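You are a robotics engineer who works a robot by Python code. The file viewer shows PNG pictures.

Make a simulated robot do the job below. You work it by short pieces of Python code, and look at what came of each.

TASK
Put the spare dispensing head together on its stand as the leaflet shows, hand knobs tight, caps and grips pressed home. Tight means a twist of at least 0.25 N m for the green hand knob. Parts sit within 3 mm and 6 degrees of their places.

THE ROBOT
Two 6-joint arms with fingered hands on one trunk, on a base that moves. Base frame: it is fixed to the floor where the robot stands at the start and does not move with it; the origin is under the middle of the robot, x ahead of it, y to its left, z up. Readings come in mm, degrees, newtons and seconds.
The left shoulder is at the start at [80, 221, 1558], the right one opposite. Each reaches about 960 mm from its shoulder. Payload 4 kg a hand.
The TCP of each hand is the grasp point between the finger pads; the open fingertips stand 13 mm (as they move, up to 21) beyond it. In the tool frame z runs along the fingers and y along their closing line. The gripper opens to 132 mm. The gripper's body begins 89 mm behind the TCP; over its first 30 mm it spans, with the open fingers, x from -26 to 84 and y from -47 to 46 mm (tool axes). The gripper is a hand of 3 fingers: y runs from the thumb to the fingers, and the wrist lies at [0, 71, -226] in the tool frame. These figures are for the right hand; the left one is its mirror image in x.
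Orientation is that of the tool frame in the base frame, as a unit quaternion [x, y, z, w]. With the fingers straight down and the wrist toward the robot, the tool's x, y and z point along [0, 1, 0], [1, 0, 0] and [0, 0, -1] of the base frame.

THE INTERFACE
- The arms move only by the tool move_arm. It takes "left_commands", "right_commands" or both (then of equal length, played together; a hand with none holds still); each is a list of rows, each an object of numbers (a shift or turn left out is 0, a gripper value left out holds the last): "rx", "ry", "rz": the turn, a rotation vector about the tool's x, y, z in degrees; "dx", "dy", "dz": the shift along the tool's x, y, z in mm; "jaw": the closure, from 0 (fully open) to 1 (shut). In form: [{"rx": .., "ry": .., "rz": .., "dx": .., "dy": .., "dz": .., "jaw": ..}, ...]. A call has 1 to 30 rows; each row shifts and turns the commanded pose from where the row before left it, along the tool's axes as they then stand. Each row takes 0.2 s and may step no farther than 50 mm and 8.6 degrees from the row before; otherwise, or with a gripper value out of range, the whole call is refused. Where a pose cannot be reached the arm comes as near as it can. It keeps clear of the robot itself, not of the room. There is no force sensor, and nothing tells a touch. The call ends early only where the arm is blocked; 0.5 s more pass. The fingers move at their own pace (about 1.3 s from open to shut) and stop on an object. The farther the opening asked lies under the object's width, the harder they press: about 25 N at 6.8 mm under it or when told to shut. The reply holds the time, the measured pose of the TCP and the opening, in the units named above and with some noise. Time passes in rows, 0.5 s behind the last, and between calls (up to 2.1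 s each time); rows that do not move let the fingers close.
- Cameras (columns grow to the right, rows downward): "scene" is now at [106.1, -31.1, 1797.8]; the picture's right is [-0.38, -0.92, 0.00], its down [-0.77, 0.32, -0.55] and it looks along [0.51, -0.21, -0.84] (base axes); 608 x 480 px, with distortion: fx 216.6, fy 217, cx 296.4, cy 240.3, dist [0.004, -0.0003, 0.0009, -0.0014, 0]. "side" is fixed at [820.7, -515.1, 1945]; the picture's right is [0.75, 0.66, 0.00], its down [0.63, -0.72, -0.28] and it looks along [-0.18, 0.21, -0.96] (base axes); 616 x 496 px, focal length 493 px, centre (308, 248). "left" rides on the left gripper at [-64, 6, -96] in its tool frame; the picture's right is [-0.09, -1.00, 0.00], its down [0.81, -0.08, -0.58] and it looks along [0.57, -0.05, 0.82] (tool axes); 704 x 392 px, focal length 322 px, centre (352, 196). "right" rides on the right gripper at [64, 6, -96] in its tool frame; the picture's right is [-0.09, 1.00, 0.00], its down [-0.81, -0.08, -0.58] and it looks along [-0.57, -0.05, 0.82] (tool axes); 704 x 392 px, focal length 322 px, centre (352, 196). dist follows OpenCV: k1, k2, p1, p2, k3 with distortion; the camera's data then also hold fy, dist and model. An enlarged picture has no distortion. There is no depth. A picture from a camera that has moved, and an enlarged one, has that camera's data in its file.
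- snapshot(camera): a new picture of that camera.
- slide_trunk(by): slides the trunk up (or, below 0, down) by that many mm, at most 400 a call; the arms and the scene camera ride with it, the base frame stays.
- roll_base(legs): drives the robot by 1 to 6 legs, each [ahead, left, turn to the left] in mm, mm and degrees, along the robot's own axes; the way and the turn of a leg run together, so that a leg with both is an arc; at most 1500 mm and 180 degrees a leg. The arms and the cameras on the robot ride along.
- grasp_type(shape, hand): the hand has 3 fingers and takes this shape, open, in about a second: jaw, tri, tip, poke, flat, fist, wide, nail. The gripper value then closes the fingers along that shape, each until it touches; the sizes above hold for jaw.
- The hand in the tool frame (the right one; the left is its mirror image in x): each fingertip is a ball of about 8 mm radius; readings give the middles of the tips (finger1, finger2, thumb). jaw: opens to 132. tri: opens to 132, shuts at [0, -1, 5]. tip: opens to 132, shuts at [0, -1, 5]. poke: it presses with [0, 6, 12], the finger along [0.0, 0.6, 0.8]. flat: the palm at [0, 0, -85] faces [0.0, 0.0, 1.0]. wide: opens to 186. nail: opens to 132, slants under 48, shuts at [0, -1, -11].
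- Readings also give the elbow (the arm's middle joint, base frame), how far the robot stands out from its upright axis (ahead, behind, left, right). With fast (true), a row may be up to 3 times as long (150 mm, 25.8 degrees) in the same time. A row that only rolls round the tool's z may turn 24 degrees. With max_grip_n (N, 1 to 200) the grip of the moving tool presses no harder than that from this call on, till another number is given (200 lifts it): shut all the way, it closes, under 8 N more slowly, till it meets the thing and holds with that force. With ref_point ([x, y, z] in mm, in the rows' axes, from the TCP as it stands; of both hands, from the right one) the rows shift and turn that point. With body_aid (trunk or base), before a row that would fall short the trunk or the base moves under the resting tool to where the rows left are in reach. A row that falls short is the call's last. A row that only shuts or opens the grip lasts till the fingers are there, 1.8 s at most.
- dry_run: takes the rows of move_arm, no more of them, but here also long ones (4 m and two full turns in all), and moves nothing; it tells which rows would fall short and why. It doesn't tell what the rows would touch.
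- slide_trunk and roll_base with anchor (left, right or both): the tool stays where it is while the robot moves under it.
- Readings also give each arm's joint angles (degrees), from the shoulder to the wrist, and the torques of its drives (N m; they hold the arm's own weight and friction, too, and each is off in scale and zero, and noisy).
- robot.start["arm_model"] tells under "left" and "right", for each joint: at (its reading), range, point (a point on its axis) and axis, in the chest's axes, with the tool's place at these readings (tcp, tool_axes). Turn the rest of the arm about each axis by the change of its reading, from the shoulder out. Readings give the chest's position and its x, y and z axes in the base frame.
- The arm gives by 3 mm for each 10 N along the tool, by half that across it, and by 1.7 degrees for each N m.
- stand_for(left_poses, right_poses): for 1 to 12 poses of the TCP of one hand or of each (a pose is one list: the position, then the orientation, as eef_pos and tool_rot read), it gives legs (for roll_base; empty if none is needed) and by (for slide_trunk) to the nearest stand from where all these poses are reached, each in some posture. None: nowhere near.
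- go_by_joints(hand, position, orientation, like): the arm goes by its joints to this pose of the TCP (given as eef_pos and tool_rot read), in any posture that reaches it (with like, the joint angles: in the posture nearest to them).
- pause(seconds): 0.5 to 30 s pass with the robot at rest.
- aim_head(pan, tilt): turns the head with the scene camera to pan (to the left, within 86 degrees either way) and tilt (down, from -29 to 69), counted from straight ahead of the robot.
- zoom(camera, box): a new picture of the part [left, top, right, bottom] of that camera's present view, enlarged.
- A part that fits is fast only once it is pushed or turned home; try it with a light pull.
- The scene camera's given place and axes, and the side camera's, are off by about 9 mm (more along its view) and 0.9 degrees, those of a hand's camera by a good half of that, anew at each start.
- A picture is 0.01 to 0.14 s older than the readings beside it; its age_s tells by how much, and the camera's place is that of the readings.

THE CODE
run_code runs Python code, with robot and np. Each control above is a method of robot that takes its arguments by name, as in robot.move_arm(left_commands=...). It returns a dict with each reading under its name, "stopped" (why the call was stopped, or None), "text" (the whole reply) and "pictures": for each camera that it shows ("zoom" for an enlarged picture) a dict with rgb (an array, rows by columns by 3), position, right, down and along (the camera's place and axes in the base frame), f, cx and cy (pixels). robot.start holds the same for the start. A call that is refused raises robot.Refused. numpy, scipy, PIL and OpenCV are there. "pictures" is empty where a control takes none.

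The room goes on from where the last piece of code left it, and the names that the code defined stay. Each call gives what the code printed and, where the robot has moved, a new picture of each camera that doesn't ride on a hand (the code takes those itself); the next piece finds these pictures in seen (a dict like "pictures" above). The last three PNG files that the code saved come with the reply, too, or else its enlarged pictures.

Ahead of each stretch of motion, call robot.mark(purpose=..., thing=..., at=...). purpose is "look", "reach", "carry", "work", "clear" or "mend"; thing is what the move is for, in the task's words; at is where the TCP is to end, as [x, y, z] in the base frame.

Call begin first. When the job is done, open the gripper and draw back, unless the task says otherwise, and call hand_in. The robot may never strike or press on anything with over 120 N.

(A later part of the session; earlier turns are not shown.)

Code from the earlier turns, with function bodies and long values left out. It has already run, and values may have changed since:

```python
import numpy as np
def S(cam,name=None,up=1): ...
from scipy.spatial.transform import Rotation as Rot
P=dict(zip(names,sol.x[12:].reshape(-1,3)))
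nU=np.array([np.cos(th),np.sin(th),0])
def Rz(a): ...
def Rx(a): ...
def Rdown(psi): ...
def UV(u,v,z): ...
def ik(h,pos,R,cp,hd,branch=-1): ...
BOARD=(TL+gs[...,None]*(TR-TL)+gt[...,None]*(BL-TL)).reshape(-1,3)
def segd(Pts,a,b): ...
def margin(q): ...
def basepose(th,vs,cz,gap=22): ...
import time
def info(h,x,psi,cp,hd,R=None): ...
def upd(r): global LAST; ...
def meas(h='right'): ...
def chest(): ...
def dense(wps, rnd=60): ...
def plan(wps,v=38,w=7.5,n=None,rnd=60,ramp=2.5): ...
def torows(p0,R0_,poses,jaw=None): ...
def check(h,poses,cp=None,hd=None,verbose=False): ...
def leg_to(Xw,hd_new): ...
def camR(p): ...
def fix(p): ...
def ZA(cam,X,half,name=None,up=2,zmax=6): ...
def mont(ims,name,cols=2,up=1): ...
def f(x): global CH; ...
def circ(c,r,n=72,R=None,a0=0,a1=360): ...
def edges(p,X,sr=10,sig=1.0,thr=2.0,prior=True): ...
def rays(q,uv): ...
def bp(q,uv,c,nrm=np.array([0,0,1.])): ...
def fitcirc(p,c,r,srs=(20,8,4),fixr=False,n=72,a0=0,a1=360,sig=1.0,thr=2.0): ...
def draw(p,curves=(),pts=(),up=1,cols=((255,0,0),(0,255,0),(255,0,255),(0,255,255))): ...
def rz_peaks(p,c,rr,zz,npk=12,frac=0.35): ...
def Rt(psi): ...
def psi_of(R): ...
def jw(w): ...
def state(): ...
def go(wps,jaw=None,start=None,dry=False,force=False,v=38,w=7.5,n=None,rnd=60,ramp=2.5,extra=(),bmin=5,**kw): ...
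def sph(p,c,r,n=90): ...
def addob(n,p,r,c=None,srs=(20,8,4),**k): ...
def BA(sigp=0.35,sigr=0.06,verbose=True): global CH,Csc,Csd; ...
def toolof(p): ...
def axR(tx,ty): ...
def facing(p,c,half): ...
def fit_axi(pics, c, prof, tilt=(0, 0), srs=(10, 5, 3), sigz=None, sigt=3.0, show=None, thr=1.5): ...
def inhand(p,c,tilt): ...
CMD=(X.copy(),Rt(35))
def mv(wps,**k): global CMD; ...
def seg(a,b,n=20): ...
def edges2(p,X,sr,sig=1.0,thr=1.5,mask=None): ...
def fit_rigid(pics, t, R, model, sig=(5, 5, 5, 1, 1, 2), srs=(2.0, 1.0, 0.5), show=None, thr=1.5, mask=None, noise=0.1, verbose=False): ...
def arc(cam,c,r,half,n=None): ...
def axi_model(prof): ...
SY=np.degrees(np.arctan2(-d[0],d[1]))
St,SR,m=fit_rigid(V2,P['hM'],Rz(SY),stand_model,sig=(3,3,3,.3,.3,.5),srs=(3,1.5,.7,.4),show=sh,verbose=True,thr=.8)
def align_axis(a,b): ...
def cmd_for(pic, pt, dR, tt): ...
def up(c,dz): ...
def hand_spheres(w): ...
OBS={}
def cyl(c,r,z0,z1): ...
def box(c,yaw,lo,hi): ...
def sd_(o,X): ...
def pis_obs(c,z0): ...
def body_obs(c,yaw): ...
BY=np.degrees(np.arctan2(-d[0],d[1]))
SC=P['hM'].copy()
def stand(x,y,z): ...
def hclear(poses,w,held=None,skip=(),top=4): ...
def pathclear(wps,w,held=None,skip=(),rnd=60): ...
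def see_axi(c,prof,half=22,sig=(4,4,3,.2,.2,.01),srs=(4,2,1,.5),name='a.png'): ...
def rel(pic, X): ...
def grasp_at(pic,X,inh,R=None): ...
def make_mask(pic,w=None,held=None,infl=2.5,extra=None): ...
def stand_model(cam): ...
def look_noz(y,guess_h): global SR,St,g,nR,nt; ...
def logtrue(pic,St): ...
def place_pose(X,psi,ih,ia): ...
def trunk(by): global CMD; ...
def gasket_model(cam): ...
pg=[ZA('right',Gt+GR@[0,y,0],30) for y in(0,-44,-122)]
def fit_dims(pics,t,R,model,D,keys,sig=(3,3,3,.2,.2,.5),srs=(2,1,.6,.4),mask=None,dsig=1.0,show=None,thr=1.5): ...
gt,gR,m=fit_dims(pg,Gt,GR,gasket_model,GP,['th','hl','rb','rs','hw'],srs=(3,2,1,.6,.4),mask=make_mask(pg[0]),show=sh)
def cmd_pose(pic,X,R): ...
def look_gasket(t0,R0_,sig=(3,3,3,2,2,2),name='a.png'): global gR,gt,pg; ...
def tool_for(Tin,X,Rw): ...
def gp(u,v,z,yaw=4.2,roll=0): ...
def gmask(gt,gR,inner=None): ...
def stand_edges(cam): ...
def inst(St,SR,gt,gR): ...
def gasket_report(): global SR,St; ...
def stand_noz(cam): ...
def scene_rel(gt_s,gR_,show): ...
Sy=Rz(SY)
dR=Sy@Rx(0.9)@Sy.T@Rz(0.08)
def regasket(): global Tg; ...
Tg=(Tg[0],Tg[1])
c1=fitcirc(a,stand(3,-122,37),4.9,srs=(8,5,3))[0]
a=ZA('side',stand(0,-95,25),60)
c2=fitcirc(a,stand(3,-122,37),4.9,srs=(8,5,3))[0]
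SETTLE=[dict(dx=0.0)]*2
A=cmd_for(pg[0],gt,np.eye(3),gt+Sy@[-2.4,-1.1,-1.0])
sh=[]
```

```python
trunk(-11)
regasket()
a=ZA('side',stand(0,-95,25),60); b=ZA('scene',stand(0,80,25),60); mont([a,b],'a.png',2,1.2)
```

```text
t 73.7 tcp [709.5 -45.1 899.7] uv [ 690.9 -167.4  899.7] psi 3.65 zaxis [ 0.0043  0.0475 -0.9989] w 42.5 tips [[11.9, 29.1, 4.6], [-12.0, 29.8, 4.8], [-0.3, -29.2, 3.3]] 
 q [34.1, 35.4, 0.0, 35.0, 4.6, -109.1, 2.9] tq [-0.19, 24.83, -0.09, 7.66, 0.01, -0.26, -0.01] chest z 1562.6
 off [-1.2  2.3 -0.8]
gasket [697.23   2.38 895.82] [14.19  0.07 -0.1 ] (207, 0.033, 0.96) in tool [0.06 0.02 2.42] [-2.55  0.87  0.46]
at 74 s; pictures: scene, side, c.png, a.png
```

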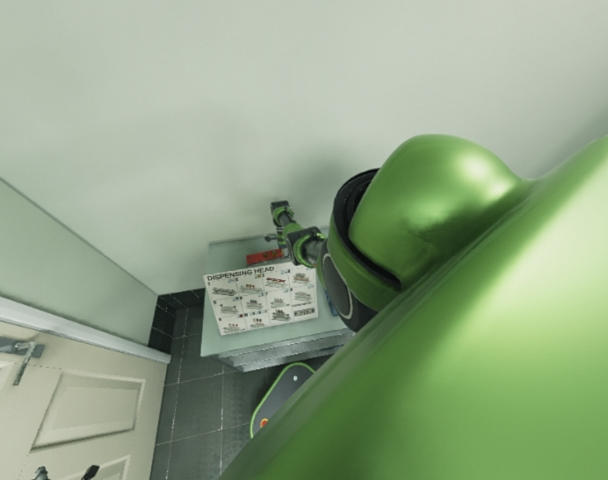

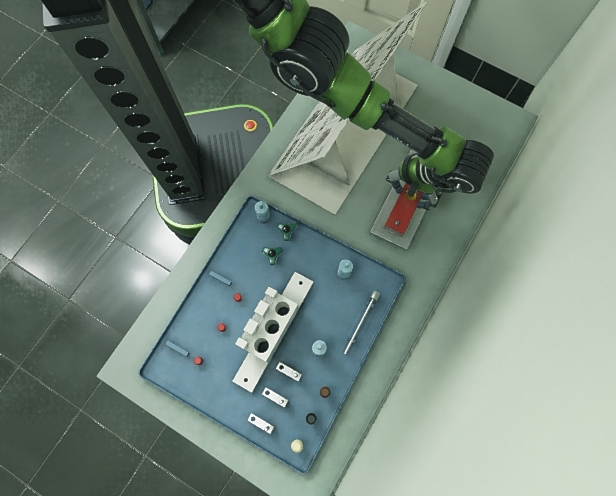

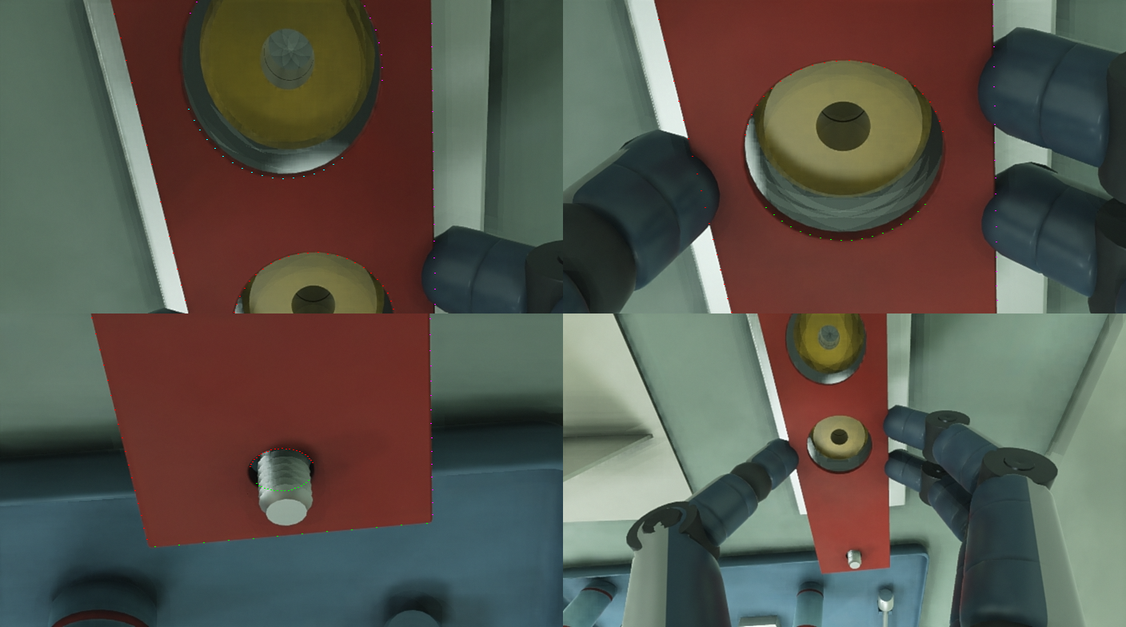

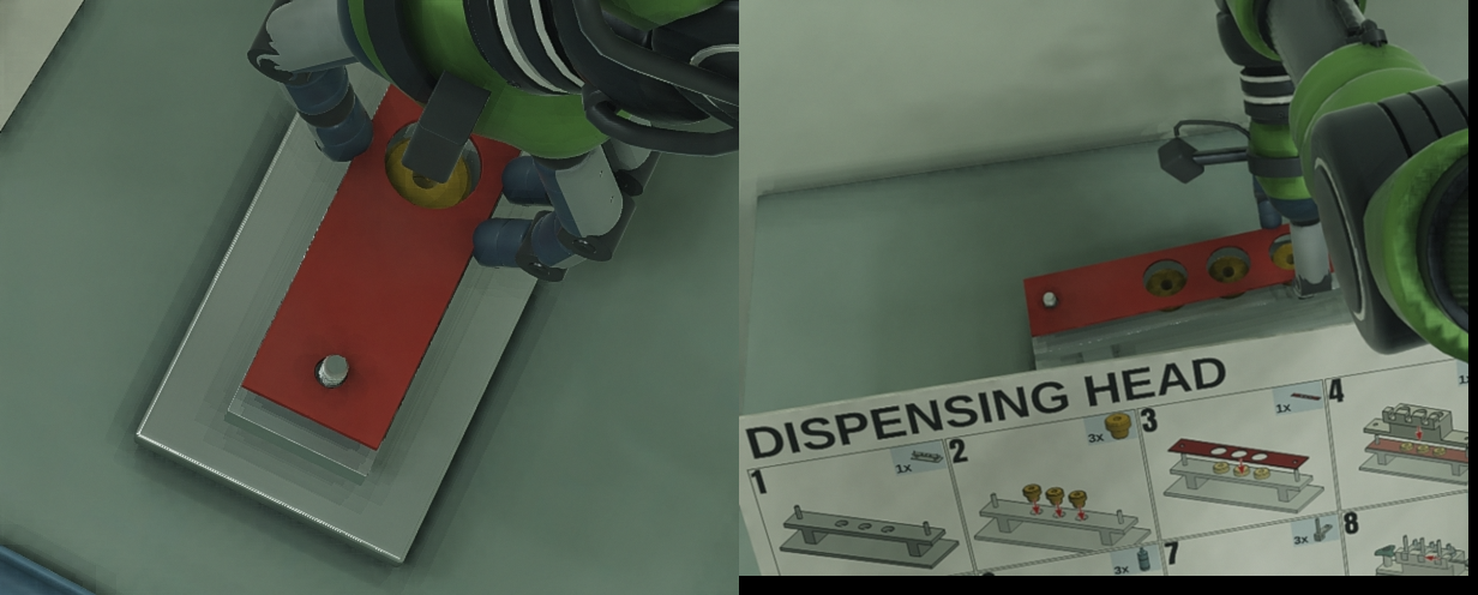

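```python
trunk(-14)
regasket()
robot.mark(purpose='clear',thing='red gasket',at=(CMD[0]+[0,0,45]).tolist())
upd(robot.move_arm(right_commands=[dict(jaw=jw(62))]))
look_gasket(gt-[0,0,5],gR,sig=(3,3,4,2,2,1),name='c.png')
a=ZA('side',stand(0,-95,25),60); b=ZA('scene',stand(0,80,25),60); mont([a,b],'a.png',2,1.2)
```

```text
t 74.6 tcp [711.1 -45.5 887. ] uv [ 692.5 -168.   887. ] psi 3.65 zaxis [ 0.0043  0.0475 -0.9989] w 41.9 tips [[12.1, 28.3, 4.9], [-11.7, 28.1, 5.1], [-0.1, -28.2, 3.5]] 
 q [34.2, 35.8, 0.0, 34.3, 4.6, -108.7, 2.8] tq [0.25, 24.98, -0.13, 7.63, -0.07, -0.28, -0.07] chest z 1550.0
 off [0.4 1.9 0.5]
gasket [6.9931e+02 8.1000e-01 8.8235e+02] [14.16  0.54 -0.53] (156, 0.041, 0.92) in tool [-1.15 -0.5   2.42] [-2.09  0.44  0.27]
gasket [698.76   1.78 876.14] [14.32 -0.22 -0.14] (190, 0.02, 0.97) in tool [-0.22 -0.58  8.01] [-2.87  0.87  0.43]
at 76 s; pictures: scene, side, c.png, a.png
```

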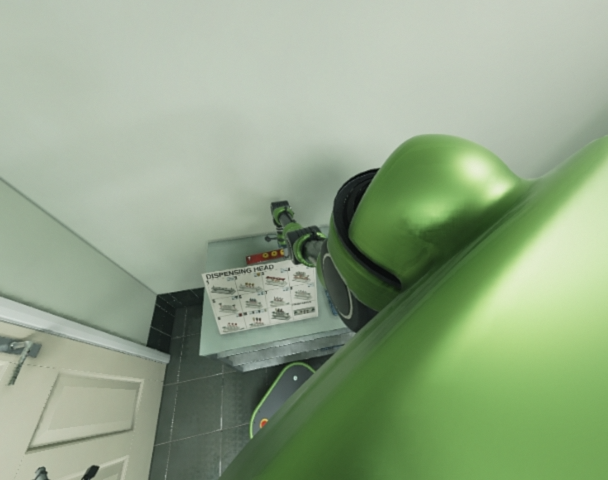

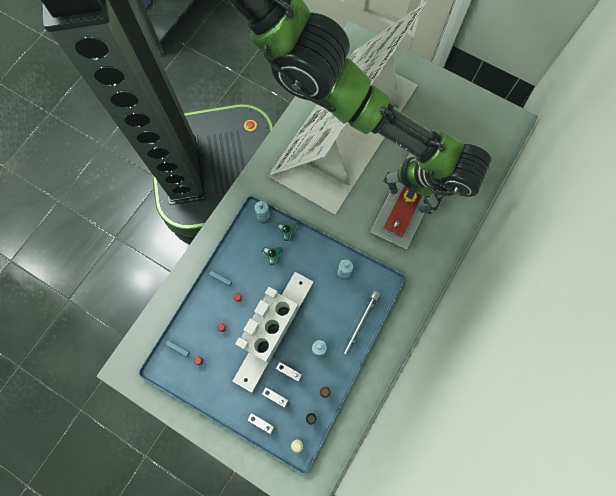

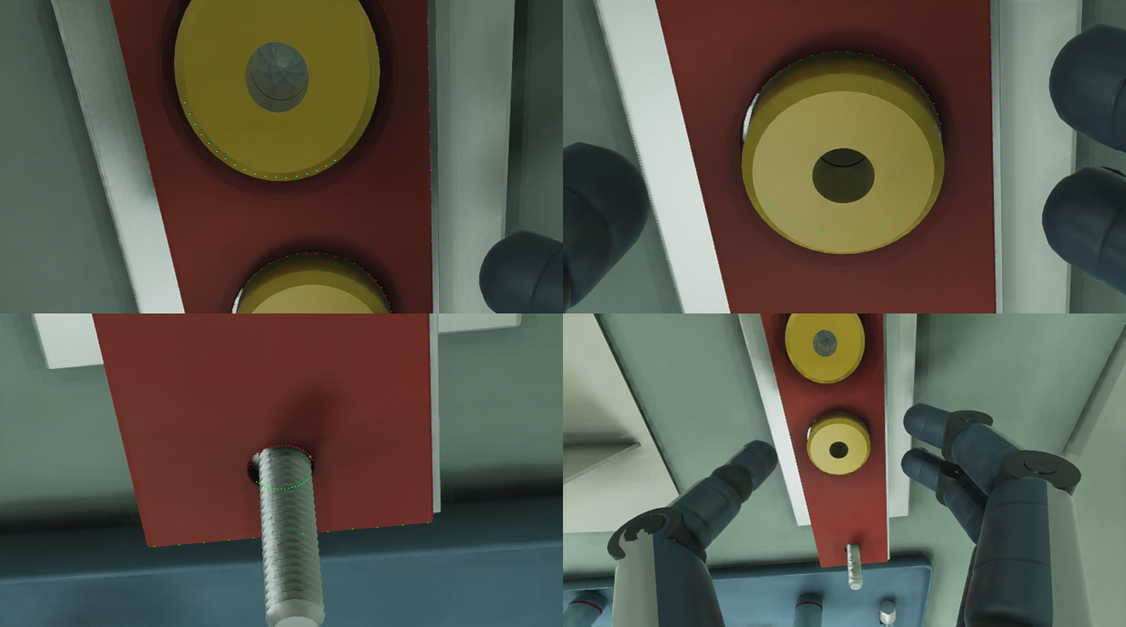

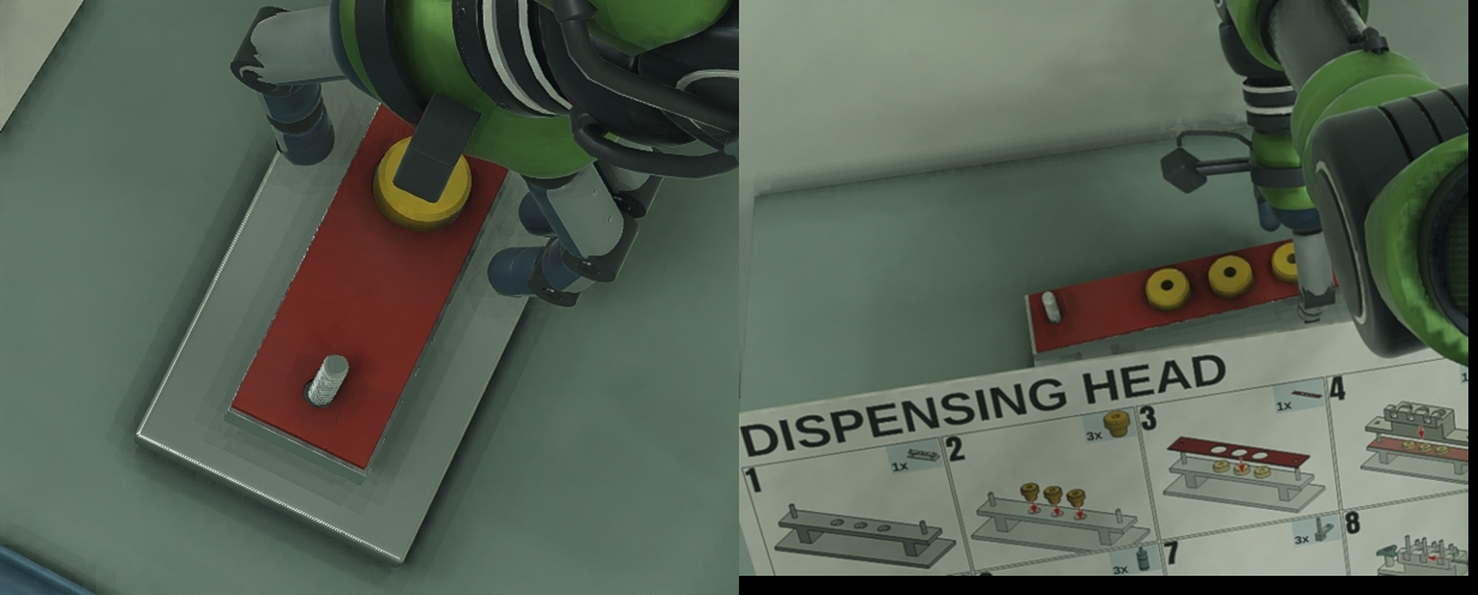

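```python
BC=P['body_b2'].copy(); BR=Rz(BY)
Rb=Rdown(BY+90)
H=(BC+[0,0,62],Rb)
wps=[(CMD[0]+[0,0,30],Rt(30)),(UV(680,-260,955),Rt(70)),(UV(620,-470,965),Rt(90)),H]
print(pathclear(wps,62,rnd=60))
robot.mark(purpose='reach',thing='white body',at=(BC-[0,0,10]).tolist())
mv(wps,v=40,rnd=60,jaw=lambda i,n:0.0 if i>=8 else None)
upd(robot.grasp_type(shape='wide',hand='right'));state()
hb=S('right','a.png',2);hb['cam']='right'
```

```text
[('stand', 6.9), ('noz1', 15.0), ('noz2', 22.7), ('pis2', 28.0)]
rows 19 {'D': 711, 'm': -1, 'b': 36, 'w': 34, 'dq': 10, 'q6': -116}
Traceback (most recent call last):
  File "code65", line 8, in <module>
    mv(wps,v=40,rnd=60,jaw=lambda i,n:0.0 if i>=8 else None)
    ~~^^^^^^^^^^^^^^^^^^^^^^^^^^^^^^^^^^^^^^^^^^^^^^^^^^^^^^
  File "code30", line 10, in mv
    r=go(wps,start=CMD,**k)
  File "code24", line 18, in go
    if not t.startswith('every row') and not force: raise RuntimeError(t)
                                                    ^^^^^^^^^^^^^^^^^^^^^
RuntimeError: right hand would fall short: row 5, 6, 7 (row 5: joint 5 at its end (1 is at the shoulder); short by 6.0 mm and 4.0 degrees; another posture of the arm reaches the last pose; with body_aid the robot looks for a place from which the rows are in reach)
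right fingertips at the last pose, as now bent (base frame): [[653.0, -435.0, 954.0], [676.0, -430.0, 954.0], [681.0, -508.0, 955.0]]
at 76 s; pictures: scene, side
```

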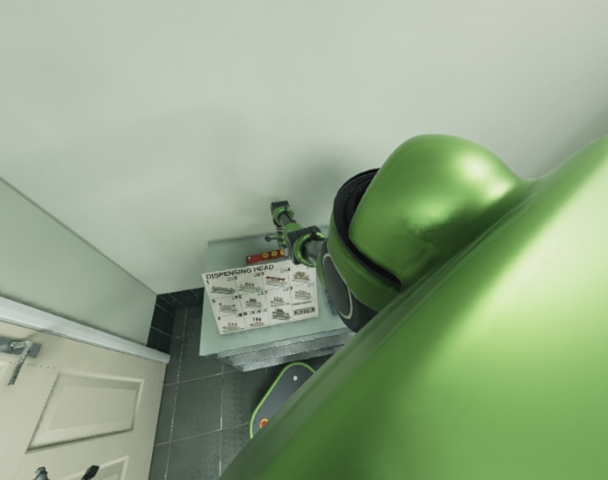

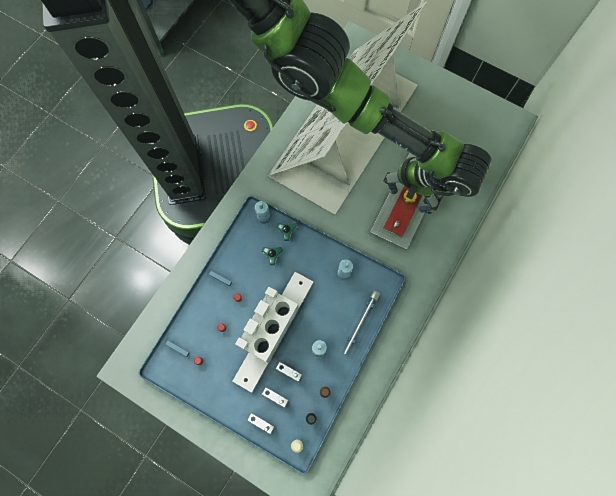

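```python
def dense_n(wps,rnd,N=45):
    Ps=np.array([w[0] for w in wps],float); Rs=Rot.from_matrix([w[1] for w in wps]); n=len(wps)
    rv=(Rs[:-1].inv()*Rs[1:]).as_rotvec(); L=np.maximum(np.maximum(np.linalg.norm(np.diff(Ps,axis=0),axis=1),np.degrees(np.linalg.norm(rv,axis=1))*2),1e-3)
    s=np.r_[0,np.cumsum(L)]; u=np.linspace(0,1,N); T=(u-np.sin(2*np.pi*u)/(2*np.pi)*.7)*s[-1]
    pos=[];base=[];vec=[]
    for t in T:
        i=min(np.searchsorted(s,t,'right')-1,n-2); a=(t-s[i])/L[i]; p=Ps[i]+a*(Ps[i+1]-Ps[i]); b=i; v=rv[i]*a
        for j in range(1,n-1):
            r=min(rnd,L[j-1]*.5,L[j]*.5)
            if abs(t-s[j])<r:
                w=(t-s[j]+r)/(2*r); k0=(1-w)**2*r/L[j-1]; k1=w*w*r/L[j]
                p=Ps[j]+k0*(Ps[j-1]-Ps[j])+k1*(Ps[j+1]-Ps[j]); b=j; v=-k0*rv[j-1]+k1*rv[j]
        pos.append(p);base.append(b);vec.append(v)
    return np.array(pos),(Rs[base]*Rot.from_rotvec(vec)).as_matrix(),s[-1]
BOARDC=BOARD.reshape(16,43,3); BOARDE=np.r_[BOARDC[0],BOARDC[:,-1],BOARDC[3,::2],BOARDC[7,::2]]
def armcost(p,R,cp,hd):
    s=ik('right',p,R,cp,hd)
    if s is None: return 400.,None
    q=s['q']; lo=np.array([-105,-63,4,-160,-112.5,-169]);hi=np.array([105.5,121,143,160,112,169])
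    c=np.maximum(0,np.maximum(lo-q,q-hi)).sum()*6+max(0,s['D']-713)*6
    f_=s['fdir'];w=s['w'];T=lambda a:p+R@np.array(a,float)
    caps=[(s['sh'],s['el'],68),(s['el'],w-f_*232,60),(w-f_*232,w,48),(w,w+1e-3,70),(w,T([0,0,-125]),52),(T([0,0,-110]),T([68,6,-100]),25)]
    b=min(segd(BOARDE,a,c_)-r for a,c_,r in caps); wl=min(864-max(a@nU,c_@nU)-r for a,c_,r in caps)
    return c+max(0,15-b)*4+max(0,15-wl)*4,q
def tune(wps,w,held=None,skip=(),rnd=60,fixed=(),iters=250,want=12,lean=True,seed=0,cpo=0):
    rng=np.random.default_rng(seed); cp,hd=chest(); cp=cp+[0,0,cpo]; S_=hand_spheres(w)
    if held is not None: S_=np.r_[S_,held]
    obs=[o for k,v in OBS.items() if k not in skip for o in v]
    def build(x): return [(p+x[i,:3],Rot.from_rotvec(np.radians(x[i,3:])).as_matrix()@R) for i,(p,R) in enumerate(wps[:-1])]+[wps[-1]]
    def cost(x):
        Pp,Rr,L=dense_n([CMD]+build(x),rnd); c=0;qp=None
        for p,R in zip(Pp,Rr):
            a,q=armcost(p,R,cp,hd); c+=a
            if q is not None and qp is not None: c+=max(0,np.abs(q-qp).max()-40)*5
            qp=q
        X=(Pp[:,None]+np.einsum('nij,kj->nki',Rr,S_[:,:3])).reshape(-1,3); d=np.full(len(X),999.)
        for o in obs: d=np.minimum(d,sd_(o,X))
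        d=(d.reshape(len(Pp),-1)-S_[:,3]).min(1)
        need=np.minimum(want,np.minimum(d[0]+.25*np.linalg.norm(Pp-Pp[0],axis=1),d[-1]+.25*np.linalg.norm(Pp-Pp[-1],axis=1))-.5)
        c+=np.maximum(0,need-d).sum()*10
        return c,c+.15*L+.02*np.abs(x[:,:3]).sum()+.15*np.abs(x[:,3:5]).sum()+.03*np.abs(x[:,5]).sum()
    x=np.zeros((len(wps)-1,6)); v,b=cost(x); free=[i for i in range(len(x)) if i not in fixed]
    for it in range(iters):
        if v<1e-6 or not free: break
        y=x.copy(); i=rng.choice(free); y[i]+=rng.normal(size=6)*[10,10,7,3*lean,3*lean,7]*(rng.random(6)<.5)*rng.choice([.4,1,2])
        v2,b2=cost(y)
        if b2<b: x,v,b=y,v2,b2
    print('tune viol',round(v,1),'its',it,x.round(0).tolist()); return build(x)
OBS['gasket']=[box(SC,SY,(-23,-138,0),(23,138,2.5))]
wps=[(CMD[0]+[0,0,26],Rt(40)),(UV(690,-250,945),Rt(75)),(UV(620,-470,965),Rt(90)),H]
t0=time.time();wps=tune(wps,62);print(time.time()-t0,pathclear(wps,62))
mv(wps,v=40,rnd=60,jaw=lambda i,n:0.0 if i>=8 else None)
upd(robot.grasp_type(shape='wide',hand='right'));state()
hb=S('right','a.png',2);hb['cam']='right'
```

```text
tune viol 0.0 its 26 [[0.0, 1.0, -2.0, 0.0, 0.0, 0.0], [0.0, 0.0, 0.0, 1.0, 0.0, 0.0], [0.0, 0.0, 0.0, 0.0, 0.0, 0.0]]
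1.4928383827209473 [('stand', 6.9), ('gasket', 7.0), ('noz1', 15.0), ('noz2', 16.6)]
rows 20 {'D': 711, 'm': 3, 'b': 35, 'w': 34, 'dq': 10, 'q6': -112}
t 80.2 tcp [ 671.5 -472.8  959.8] uv [ 579.4 -582.   959.8] psi 92.54 zaxis [-2.e-04  2.e-03 -1.e+00] w 131.7 tips [[12.0, 73.9, 5.0], [-12.0, 73.4, 5.7], [-0.7, -74.3, 4.7]] 
 q [77.0, 11.3, 0.0, 84.8, -32.2, -72.0, -124.1] tq [0.65, 16.54, -0.16, 10.56, -0.42, 0.39, 0.0] chest z 1547.4
 off [-1.8 -1.8  2.1] [0.11 0.01 0.04]
t 81.1 tcp [ 671.4 -472.7  959.9] uv [ 579.3 -581.9  959.9] psi 92.54 zaxis [ 0.  0. -1.] w 183.9 tips [[12.1, 101.7, -12.4], [-12.7, 102.6, -12.2], [-0.4, -101.1, -12.5]] 
 q [76.9, 11.3, 0.0, 84.9, -32.3, -72.0, -124.0] tq [0.21, 17.03, -0.2, 10.19, -0.39, 0.35, 0.02] chest z 1547.4
at 81 s; pictures: scene, side, a.png
```

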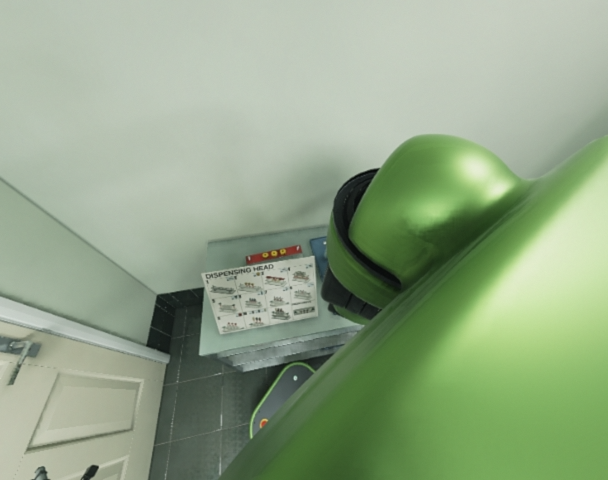

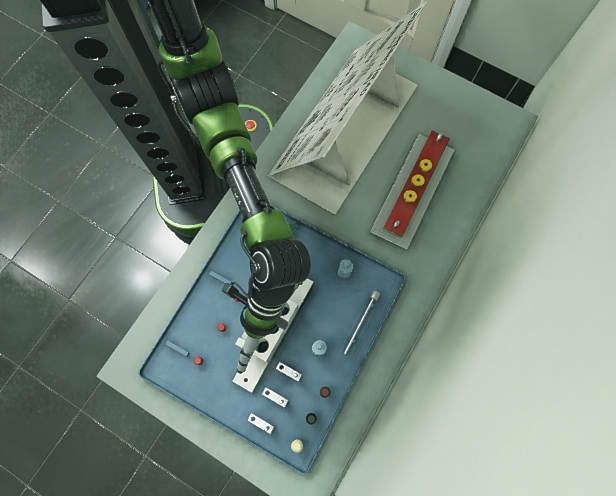

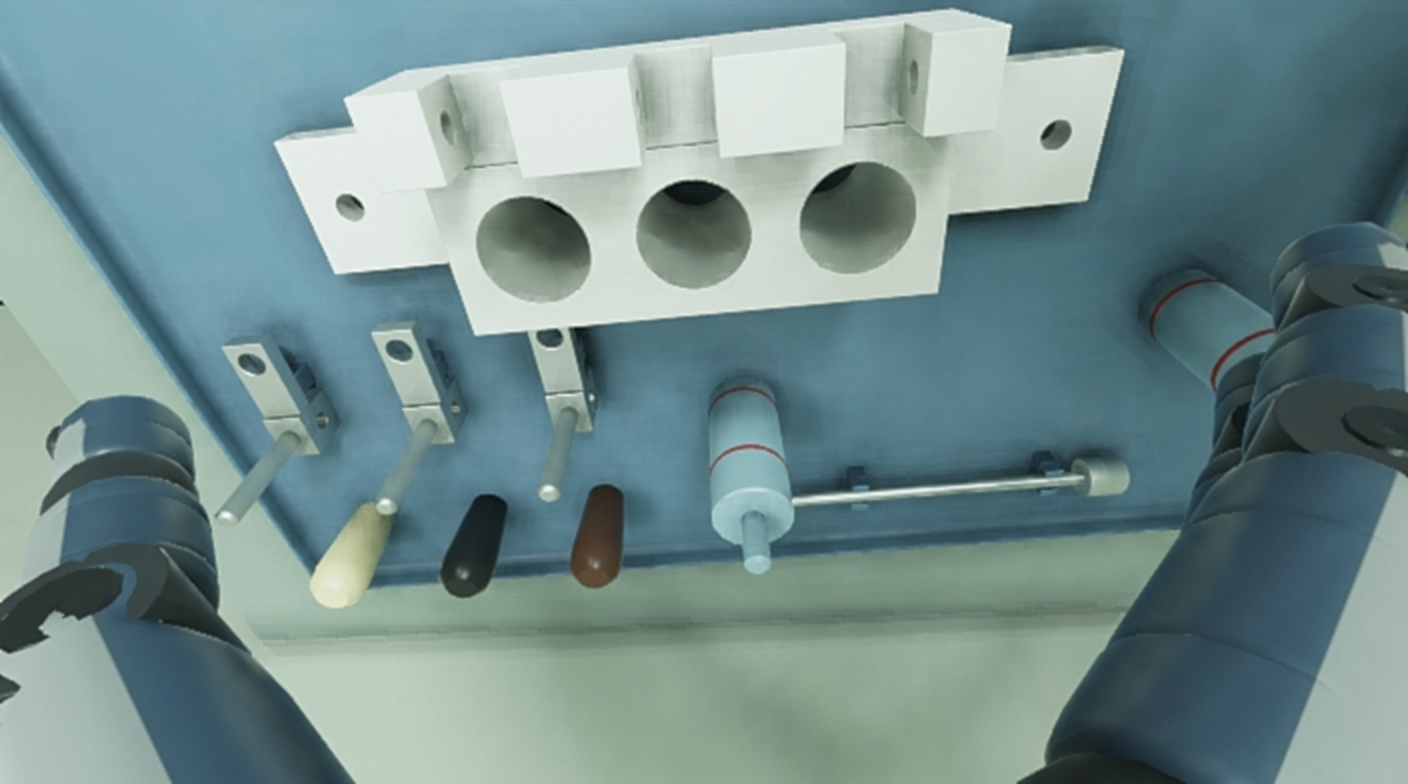

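```python
BP=dict(hw=24.,hl=68.,fz=-58.,fl=140.,rb=15.53,rs=4.97,lx0=-45.,lx1=-25.,lz=19.,sw=9.)
def body_model(cam):
    g_=BP;hw,hl,fz,fl,x0,x1,lz,sw=[g_[k] for k in('hw','hl','fz','fl','lx0','lx1','lz','sw')]
    C=[circ((0,y,0),g_['rb'],48) for y in(44,0,-44)]+[circ((0,y,fz),g_['rs'],30) for y in(122,-122)]
    C+=[seg((hw,-hl+2,0),(hw,hl-2,0),40)]
    for s in(1,-1):
        C+=[seg((-8,s*hl,0),(hw-2,s*hl,0),12),seg((-hw+2,s*fl,fz),(hw-2,s*fl,fz),14),seg((hw,s*105,fz),(hw,s*(fl-2),fz),14),seg((-hw,s*115,fz),(-hw,s*(fl-2),fz),10)]
    for a,b in[(-hl,-44-sw),(-44+sw,-sw),(sw,44-sw),(44+sw,hl)]:
        C+=[seg((x0,a+1.5,lz),(x0,b-1.5,lz),8),seg((x1,a+1.5,lz),(x1,b-1.5,lz),8),seg((x0+1.5,a,lz),(x1-1.5,a,lz),8),seg((x0+1.5,b,lz),(x1-1.5,b,lz),8)]
    return C
def bw(x,y,z,t=None,R=None): return (BC if t is None else t)+(BR if R is None else R)@np.array([x,y,z],float)
PB=[ZA('right',bw(*a),h) for a,h in[((-10,44,5),35),((-10,-44,5),35),((-35,0,10),25),((0,122,-58),28),((0,-122,-58),28)]]
sh=[]
bt,bR,m=fit_dims(PB,BC,BR,body_model,BP,['hw','hl','fz','fl','lx0','lx1','lz','sw'],srs=(3,2,1,.5),show=sh,dsig=2,thr=.7)
print(bt,Rot.from_matrix(bR).as_euler('ZXY',degrees=True),m); mont(sh,'a.png')
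VB={'lev%d'%i:ZA('right',P['lev%d_top'%i]-[15,3,40],38) for i in(1,2,3)}
VB['pis3']=ZA('right',P['pis3_top']-[0,0,45],45);VB['pinh']=ZA('right',P['pin_head'],25);VB['pin']=ZA('right',(P['pin_head']+P['pin_tip'])/2,50)
for n in('brown','black','cream'): VB[n]=ZA('right',P[n]-[0,0,22],30)
mont([VB[k] for k in('lev2','lev3','pis3','pinh','pin','black')],'b.png')
```

```text
{'hw': 23.9, 'hl': 67.85, 'fz': -58.0, 'fl': 141.13, 'lx0': -45.88, 'lx1': -26.15, 'lz': 21.85, 'sw': 8.63}
[ 673.63672059 -472.6332347   893.92244219] [12.48968477  0.10894146 -0.16373506] (803, 0.034, 0.97)
at 81 s; pictures: a.png, b.png
```

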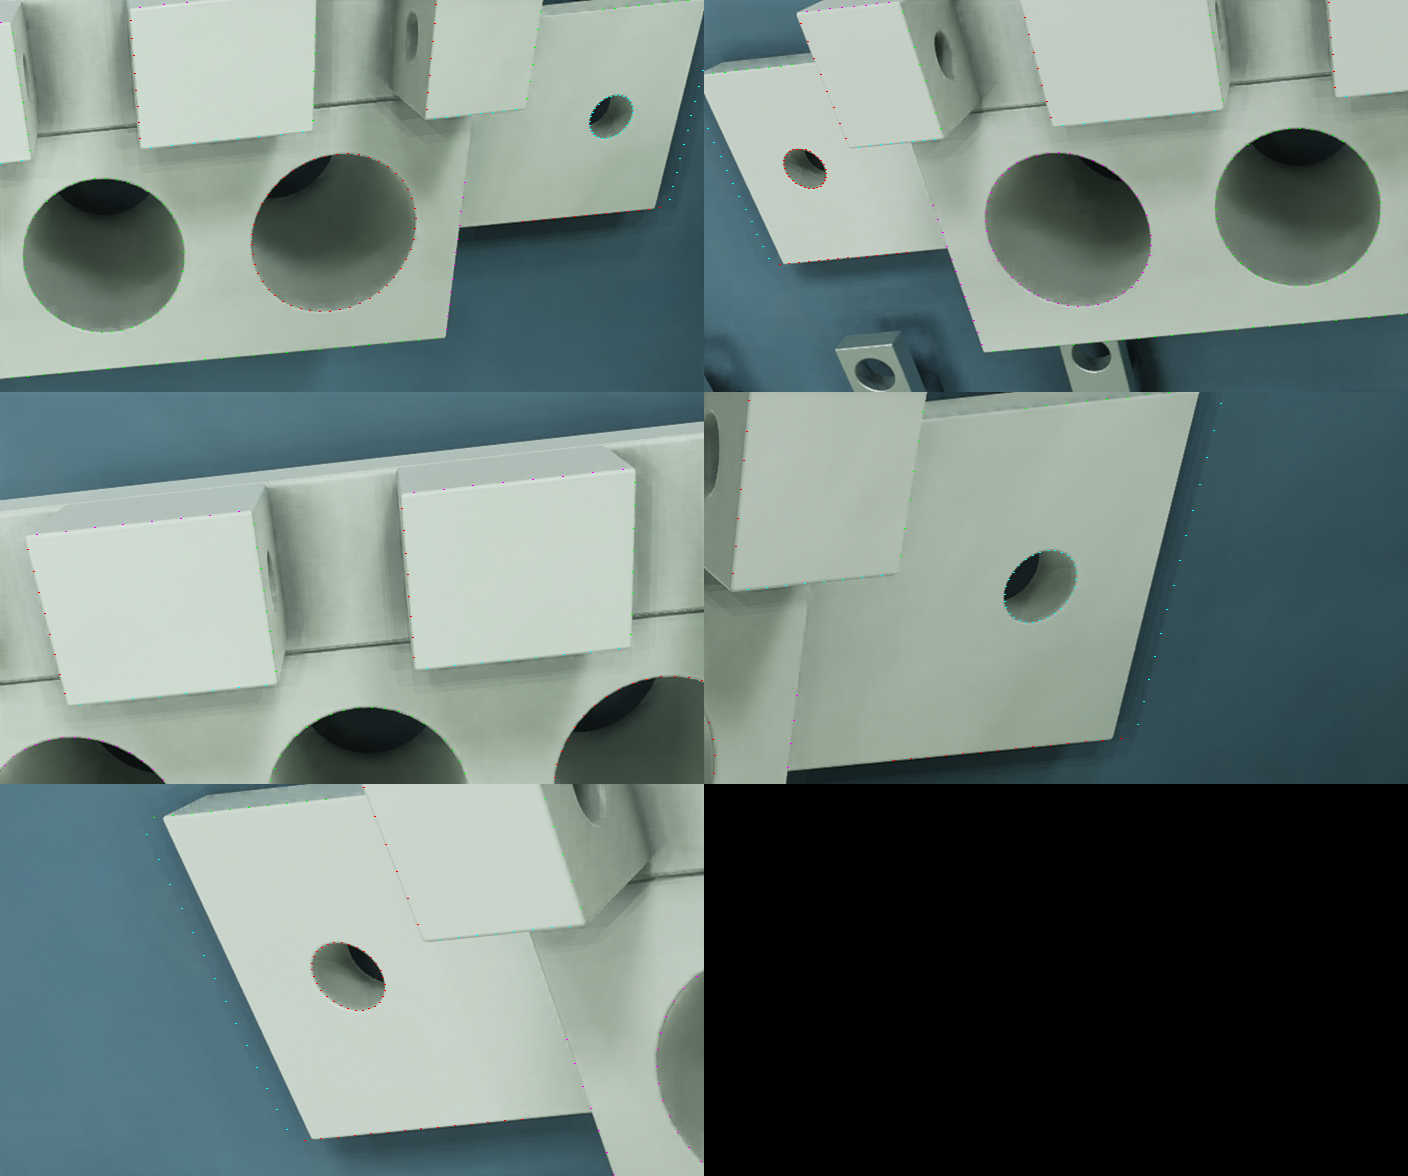

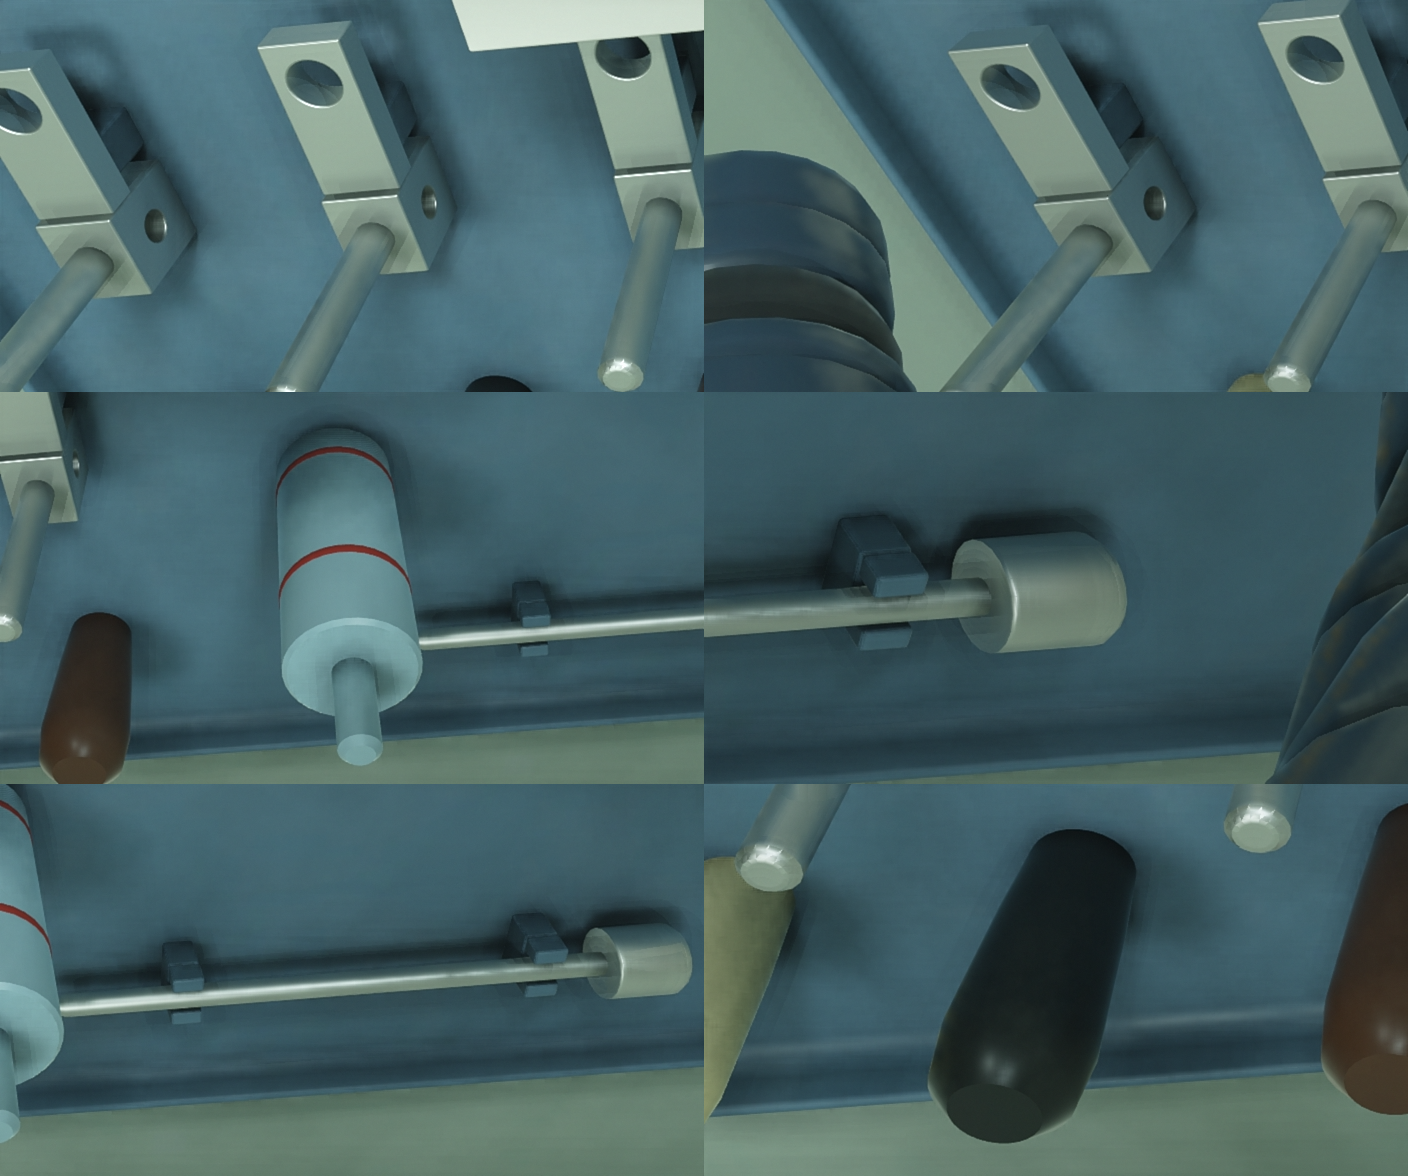

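```python
BP.update(hw=23.95,hl=67.9,fl=137.9,lx0=-45.9,lx1=-26.1,lz=21.9,sw=8.6)
bt,bR,m=fit_rigid(PB,bt,bR,body_model,sig=(2,2,2,.5,.5,.5),srs=(1,.5),thr=.7);print(m,rel(PB[0],bt))
Rg=bR@Rdown(90); G=cmd_pose(PB[0],bt+bR@[-2,0,-11]-Rg@[1,-.5,0],Rg)
G=(0.5*G[0]+0.5*(BC+BR@[-1,.5,-11]),Rb)
print(G[0])
mv([G],v=16,jaw=0.15,extra=[dict(jaw=1.0)],max_grip_n=40)
def look_body(t0,R0_,sig=(3,3,3,2,2,2),name='a.png',srs=(3,2,1,.5,.3)):
    global PB,bt,bR,Tb
    PB=[ZA('right',t0+R0_@np.array(a,float),h) for a,h in[((-10,44,5),30),((-10,-44,5),30),((0,122,-58),25),((0,-122,-58),25)]]; sh=[]
    bt,bR,m=fit_rigid(PB,t0,R0_,body_model,sig=sig,srs=srs,show=sh,thr=.7,mask=make_mask(PB[0],w=136))
    t,R=toolof(PB[0]); Tb=(R.T@(bt-t),R.T@bR)
    print('body',bt.round(2),Rot.from_matrix(bR).as_euler('ZXY',degrees=True).round(2),m,'in tool',Tb[0].round(2),Rot.from_matrix(Rdown(90)@Tb[1]).as_rotvec(degrees=True).round(2))
    mont(sh+[S('right')],name,2,.8)
look_body(BC,BR)
```

```text
(823, 0.038, 0.99) [ 674.98901096 -470.82973015  893.84653419]
[ 673.08770743 -470.64571968  883.78670119]
rows 8 {'D': 633, 'm': 31, 'b': 114, 'w': 216, 'dq': 3, 'q6': -71}
t 84.3 tcp [ 673.3 -469.8  885.1] uv [ 581.7 -579.4  885.1] psi 92.31 zaxis [ 2.e-03  2.e-04 -1.e+00] w 127.7 tips [[11.5, 73.2, 4.9], [-11.4, 73.0, 5.0], [0.2, -79.1, 0.7]] 
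 q [76.6, 12.8, 0.0, 70.4, -35.7, -61.3, -115.8] tq [0.37, 16.1, -0.06, 9.37, -0.51, 0.21, 0.01] chest z 1547.5
 off [0.2 0.8 1.3] [ 0.01 -0.11 -0.19]
body [ 672.44 -473.04  894.45] [12.44  0.19 -0.08] (389, 0.03, 0.98) in tool [ 0.3  -1.88 -9.95] [ 0.28 -0.16  0.09]
at 84 s; pictures: scene, side, a.png
```

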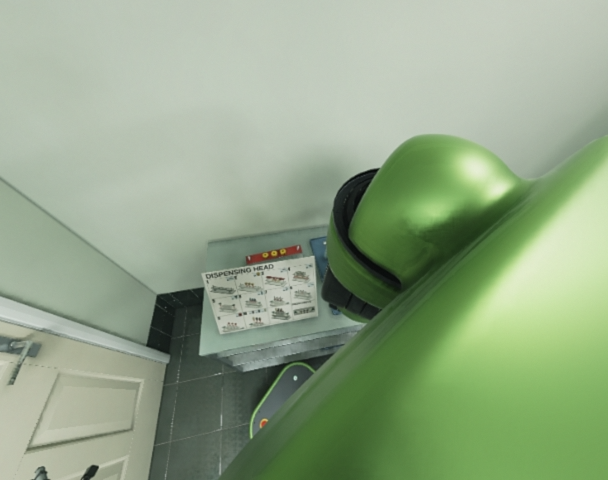

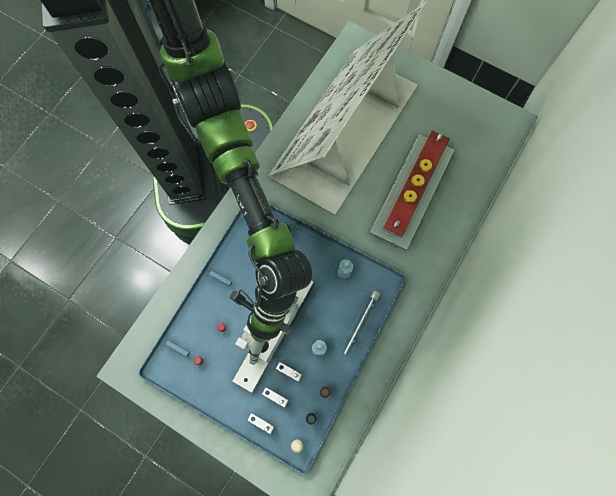

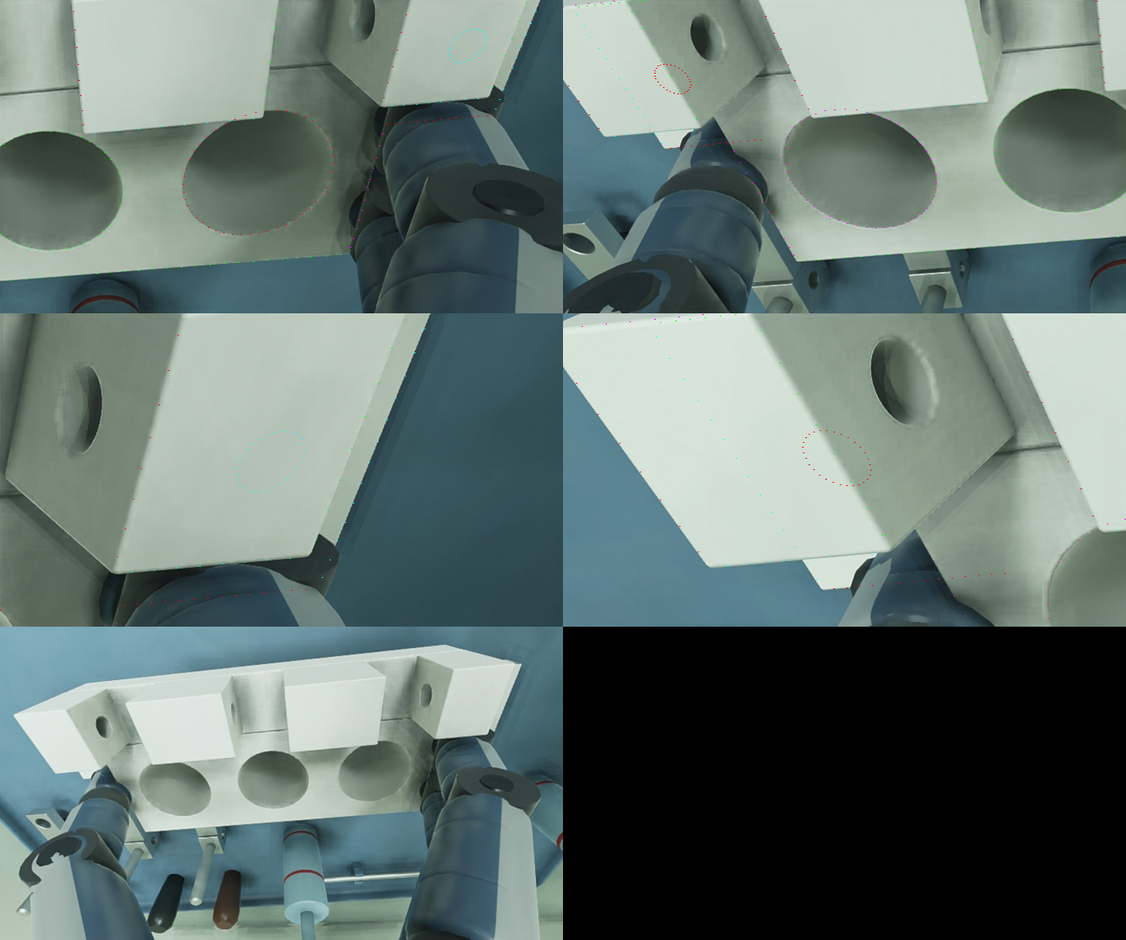

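```python
HP=dict(x=-36.,z=11.,r=3.6)
RyZ=Rx(90)
def hole_model(cam): return [circ((HP['x'],s*52.6,HP['z']),HP['r'],36,RyZ) for s in(1,-1)]
sh=[];fit_dims(PB[2:],bt,bR,hole_model,HP,['x','z','r'],sig=[.01]*3+[.005]*3,srs=(2,1,.5),show=sh,dsig=2);mont(sh,'b.png',2,.8)
del OBS['body']
held=np.array([[*(Tb[0]+Tb[1]@[x,y,-62]),7] for x in(-18,18) for y in np.linspace(-132,132,19)])
H=tool_for(Tb,stand(0,0,68+35),Sy)
wps=[up(CMD,112),(UV(690,-440,998),H[1]),(H[0]+[0,0,24]+Sy@[0,-20,0],H[1]),H]
wps=tune(wps,136,held=held,skip=['tray'],rnd=70,lean=False);print(pathclear(wps,136,held=held,skip=['tray'],rnd=70))
robot.mark(purpose='carry',thing='white body',at=stand(0,0,61).tolist())
mv(wps[:1],v=25,ramp=2,dry=True)
mv(wps,v=30,rnd=70,ramp=3.5)
p=S('right');p['cam']='right';t,R=toolof(p);look_body(t+R@Tb[0],R@Tb[1])
a=ZA('side',stand(0,-95,25),60); b=ZA('scene',stand(0,80,25),60); mont([a,b],'c.png',2,1.4)
```

```text
{'x': -35.86, 'z': 11.12, 'r': 3.65}
tune viol 0.0 its 0 [[0.0, 0.0, 0.0, 0.0, 0.0, 0.0], [0.0, 0.0, 0.0, 0.0, 0.0, 0.0], [0.0, 0.0, 0.0, 0.0, 0.0, 0.0]]
[('stand', 11.2), ('pis2', 19.7), ('pis3', 19.7), ('lev2', 20.2)]
rows 6 {'D': 629, 'm': 31, 'b': 115, 'w': 216, 'dq': 5, 'q6': -77}
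every row is in reach
rows 23 {'D': 631, 'm': 9, 'b': 49, 'w': 109, 'dq': 6, 'q6': -106}
t 89.4 tcp [698.7   1.2 968.7] uv [ 688.3 -119.9  968.7] psi 94.16 zaxis [-8.000e-04 -1.020e-02 -9.999e-01] w 130.8 tips [[11.5, 68.7, 4.3], [-11.7, 68.6, 6.0], [0.3, -79.5, 2.3]] 
 q [18.9, 21.7, 0.0, 71.7, -39.4, -104.7, -77.8] tq [0.4, 24.51, -0.1, 12.14, -0.7, -0.04, 0.0] chest z 1546.8
 off [ 0.5  0.  -0.2] [-0.27 -0.04  0.04]
body [698.51  -3.74 975.58] [14.34  1.19 -1.01] (409, 0.043, 0.96) in tool [ 0.17 -3.68 -8.4 ] [ 1.75 -1.28  0.17]
at 89 s; pictures: scene, side, b.png, a.png, c.png
```

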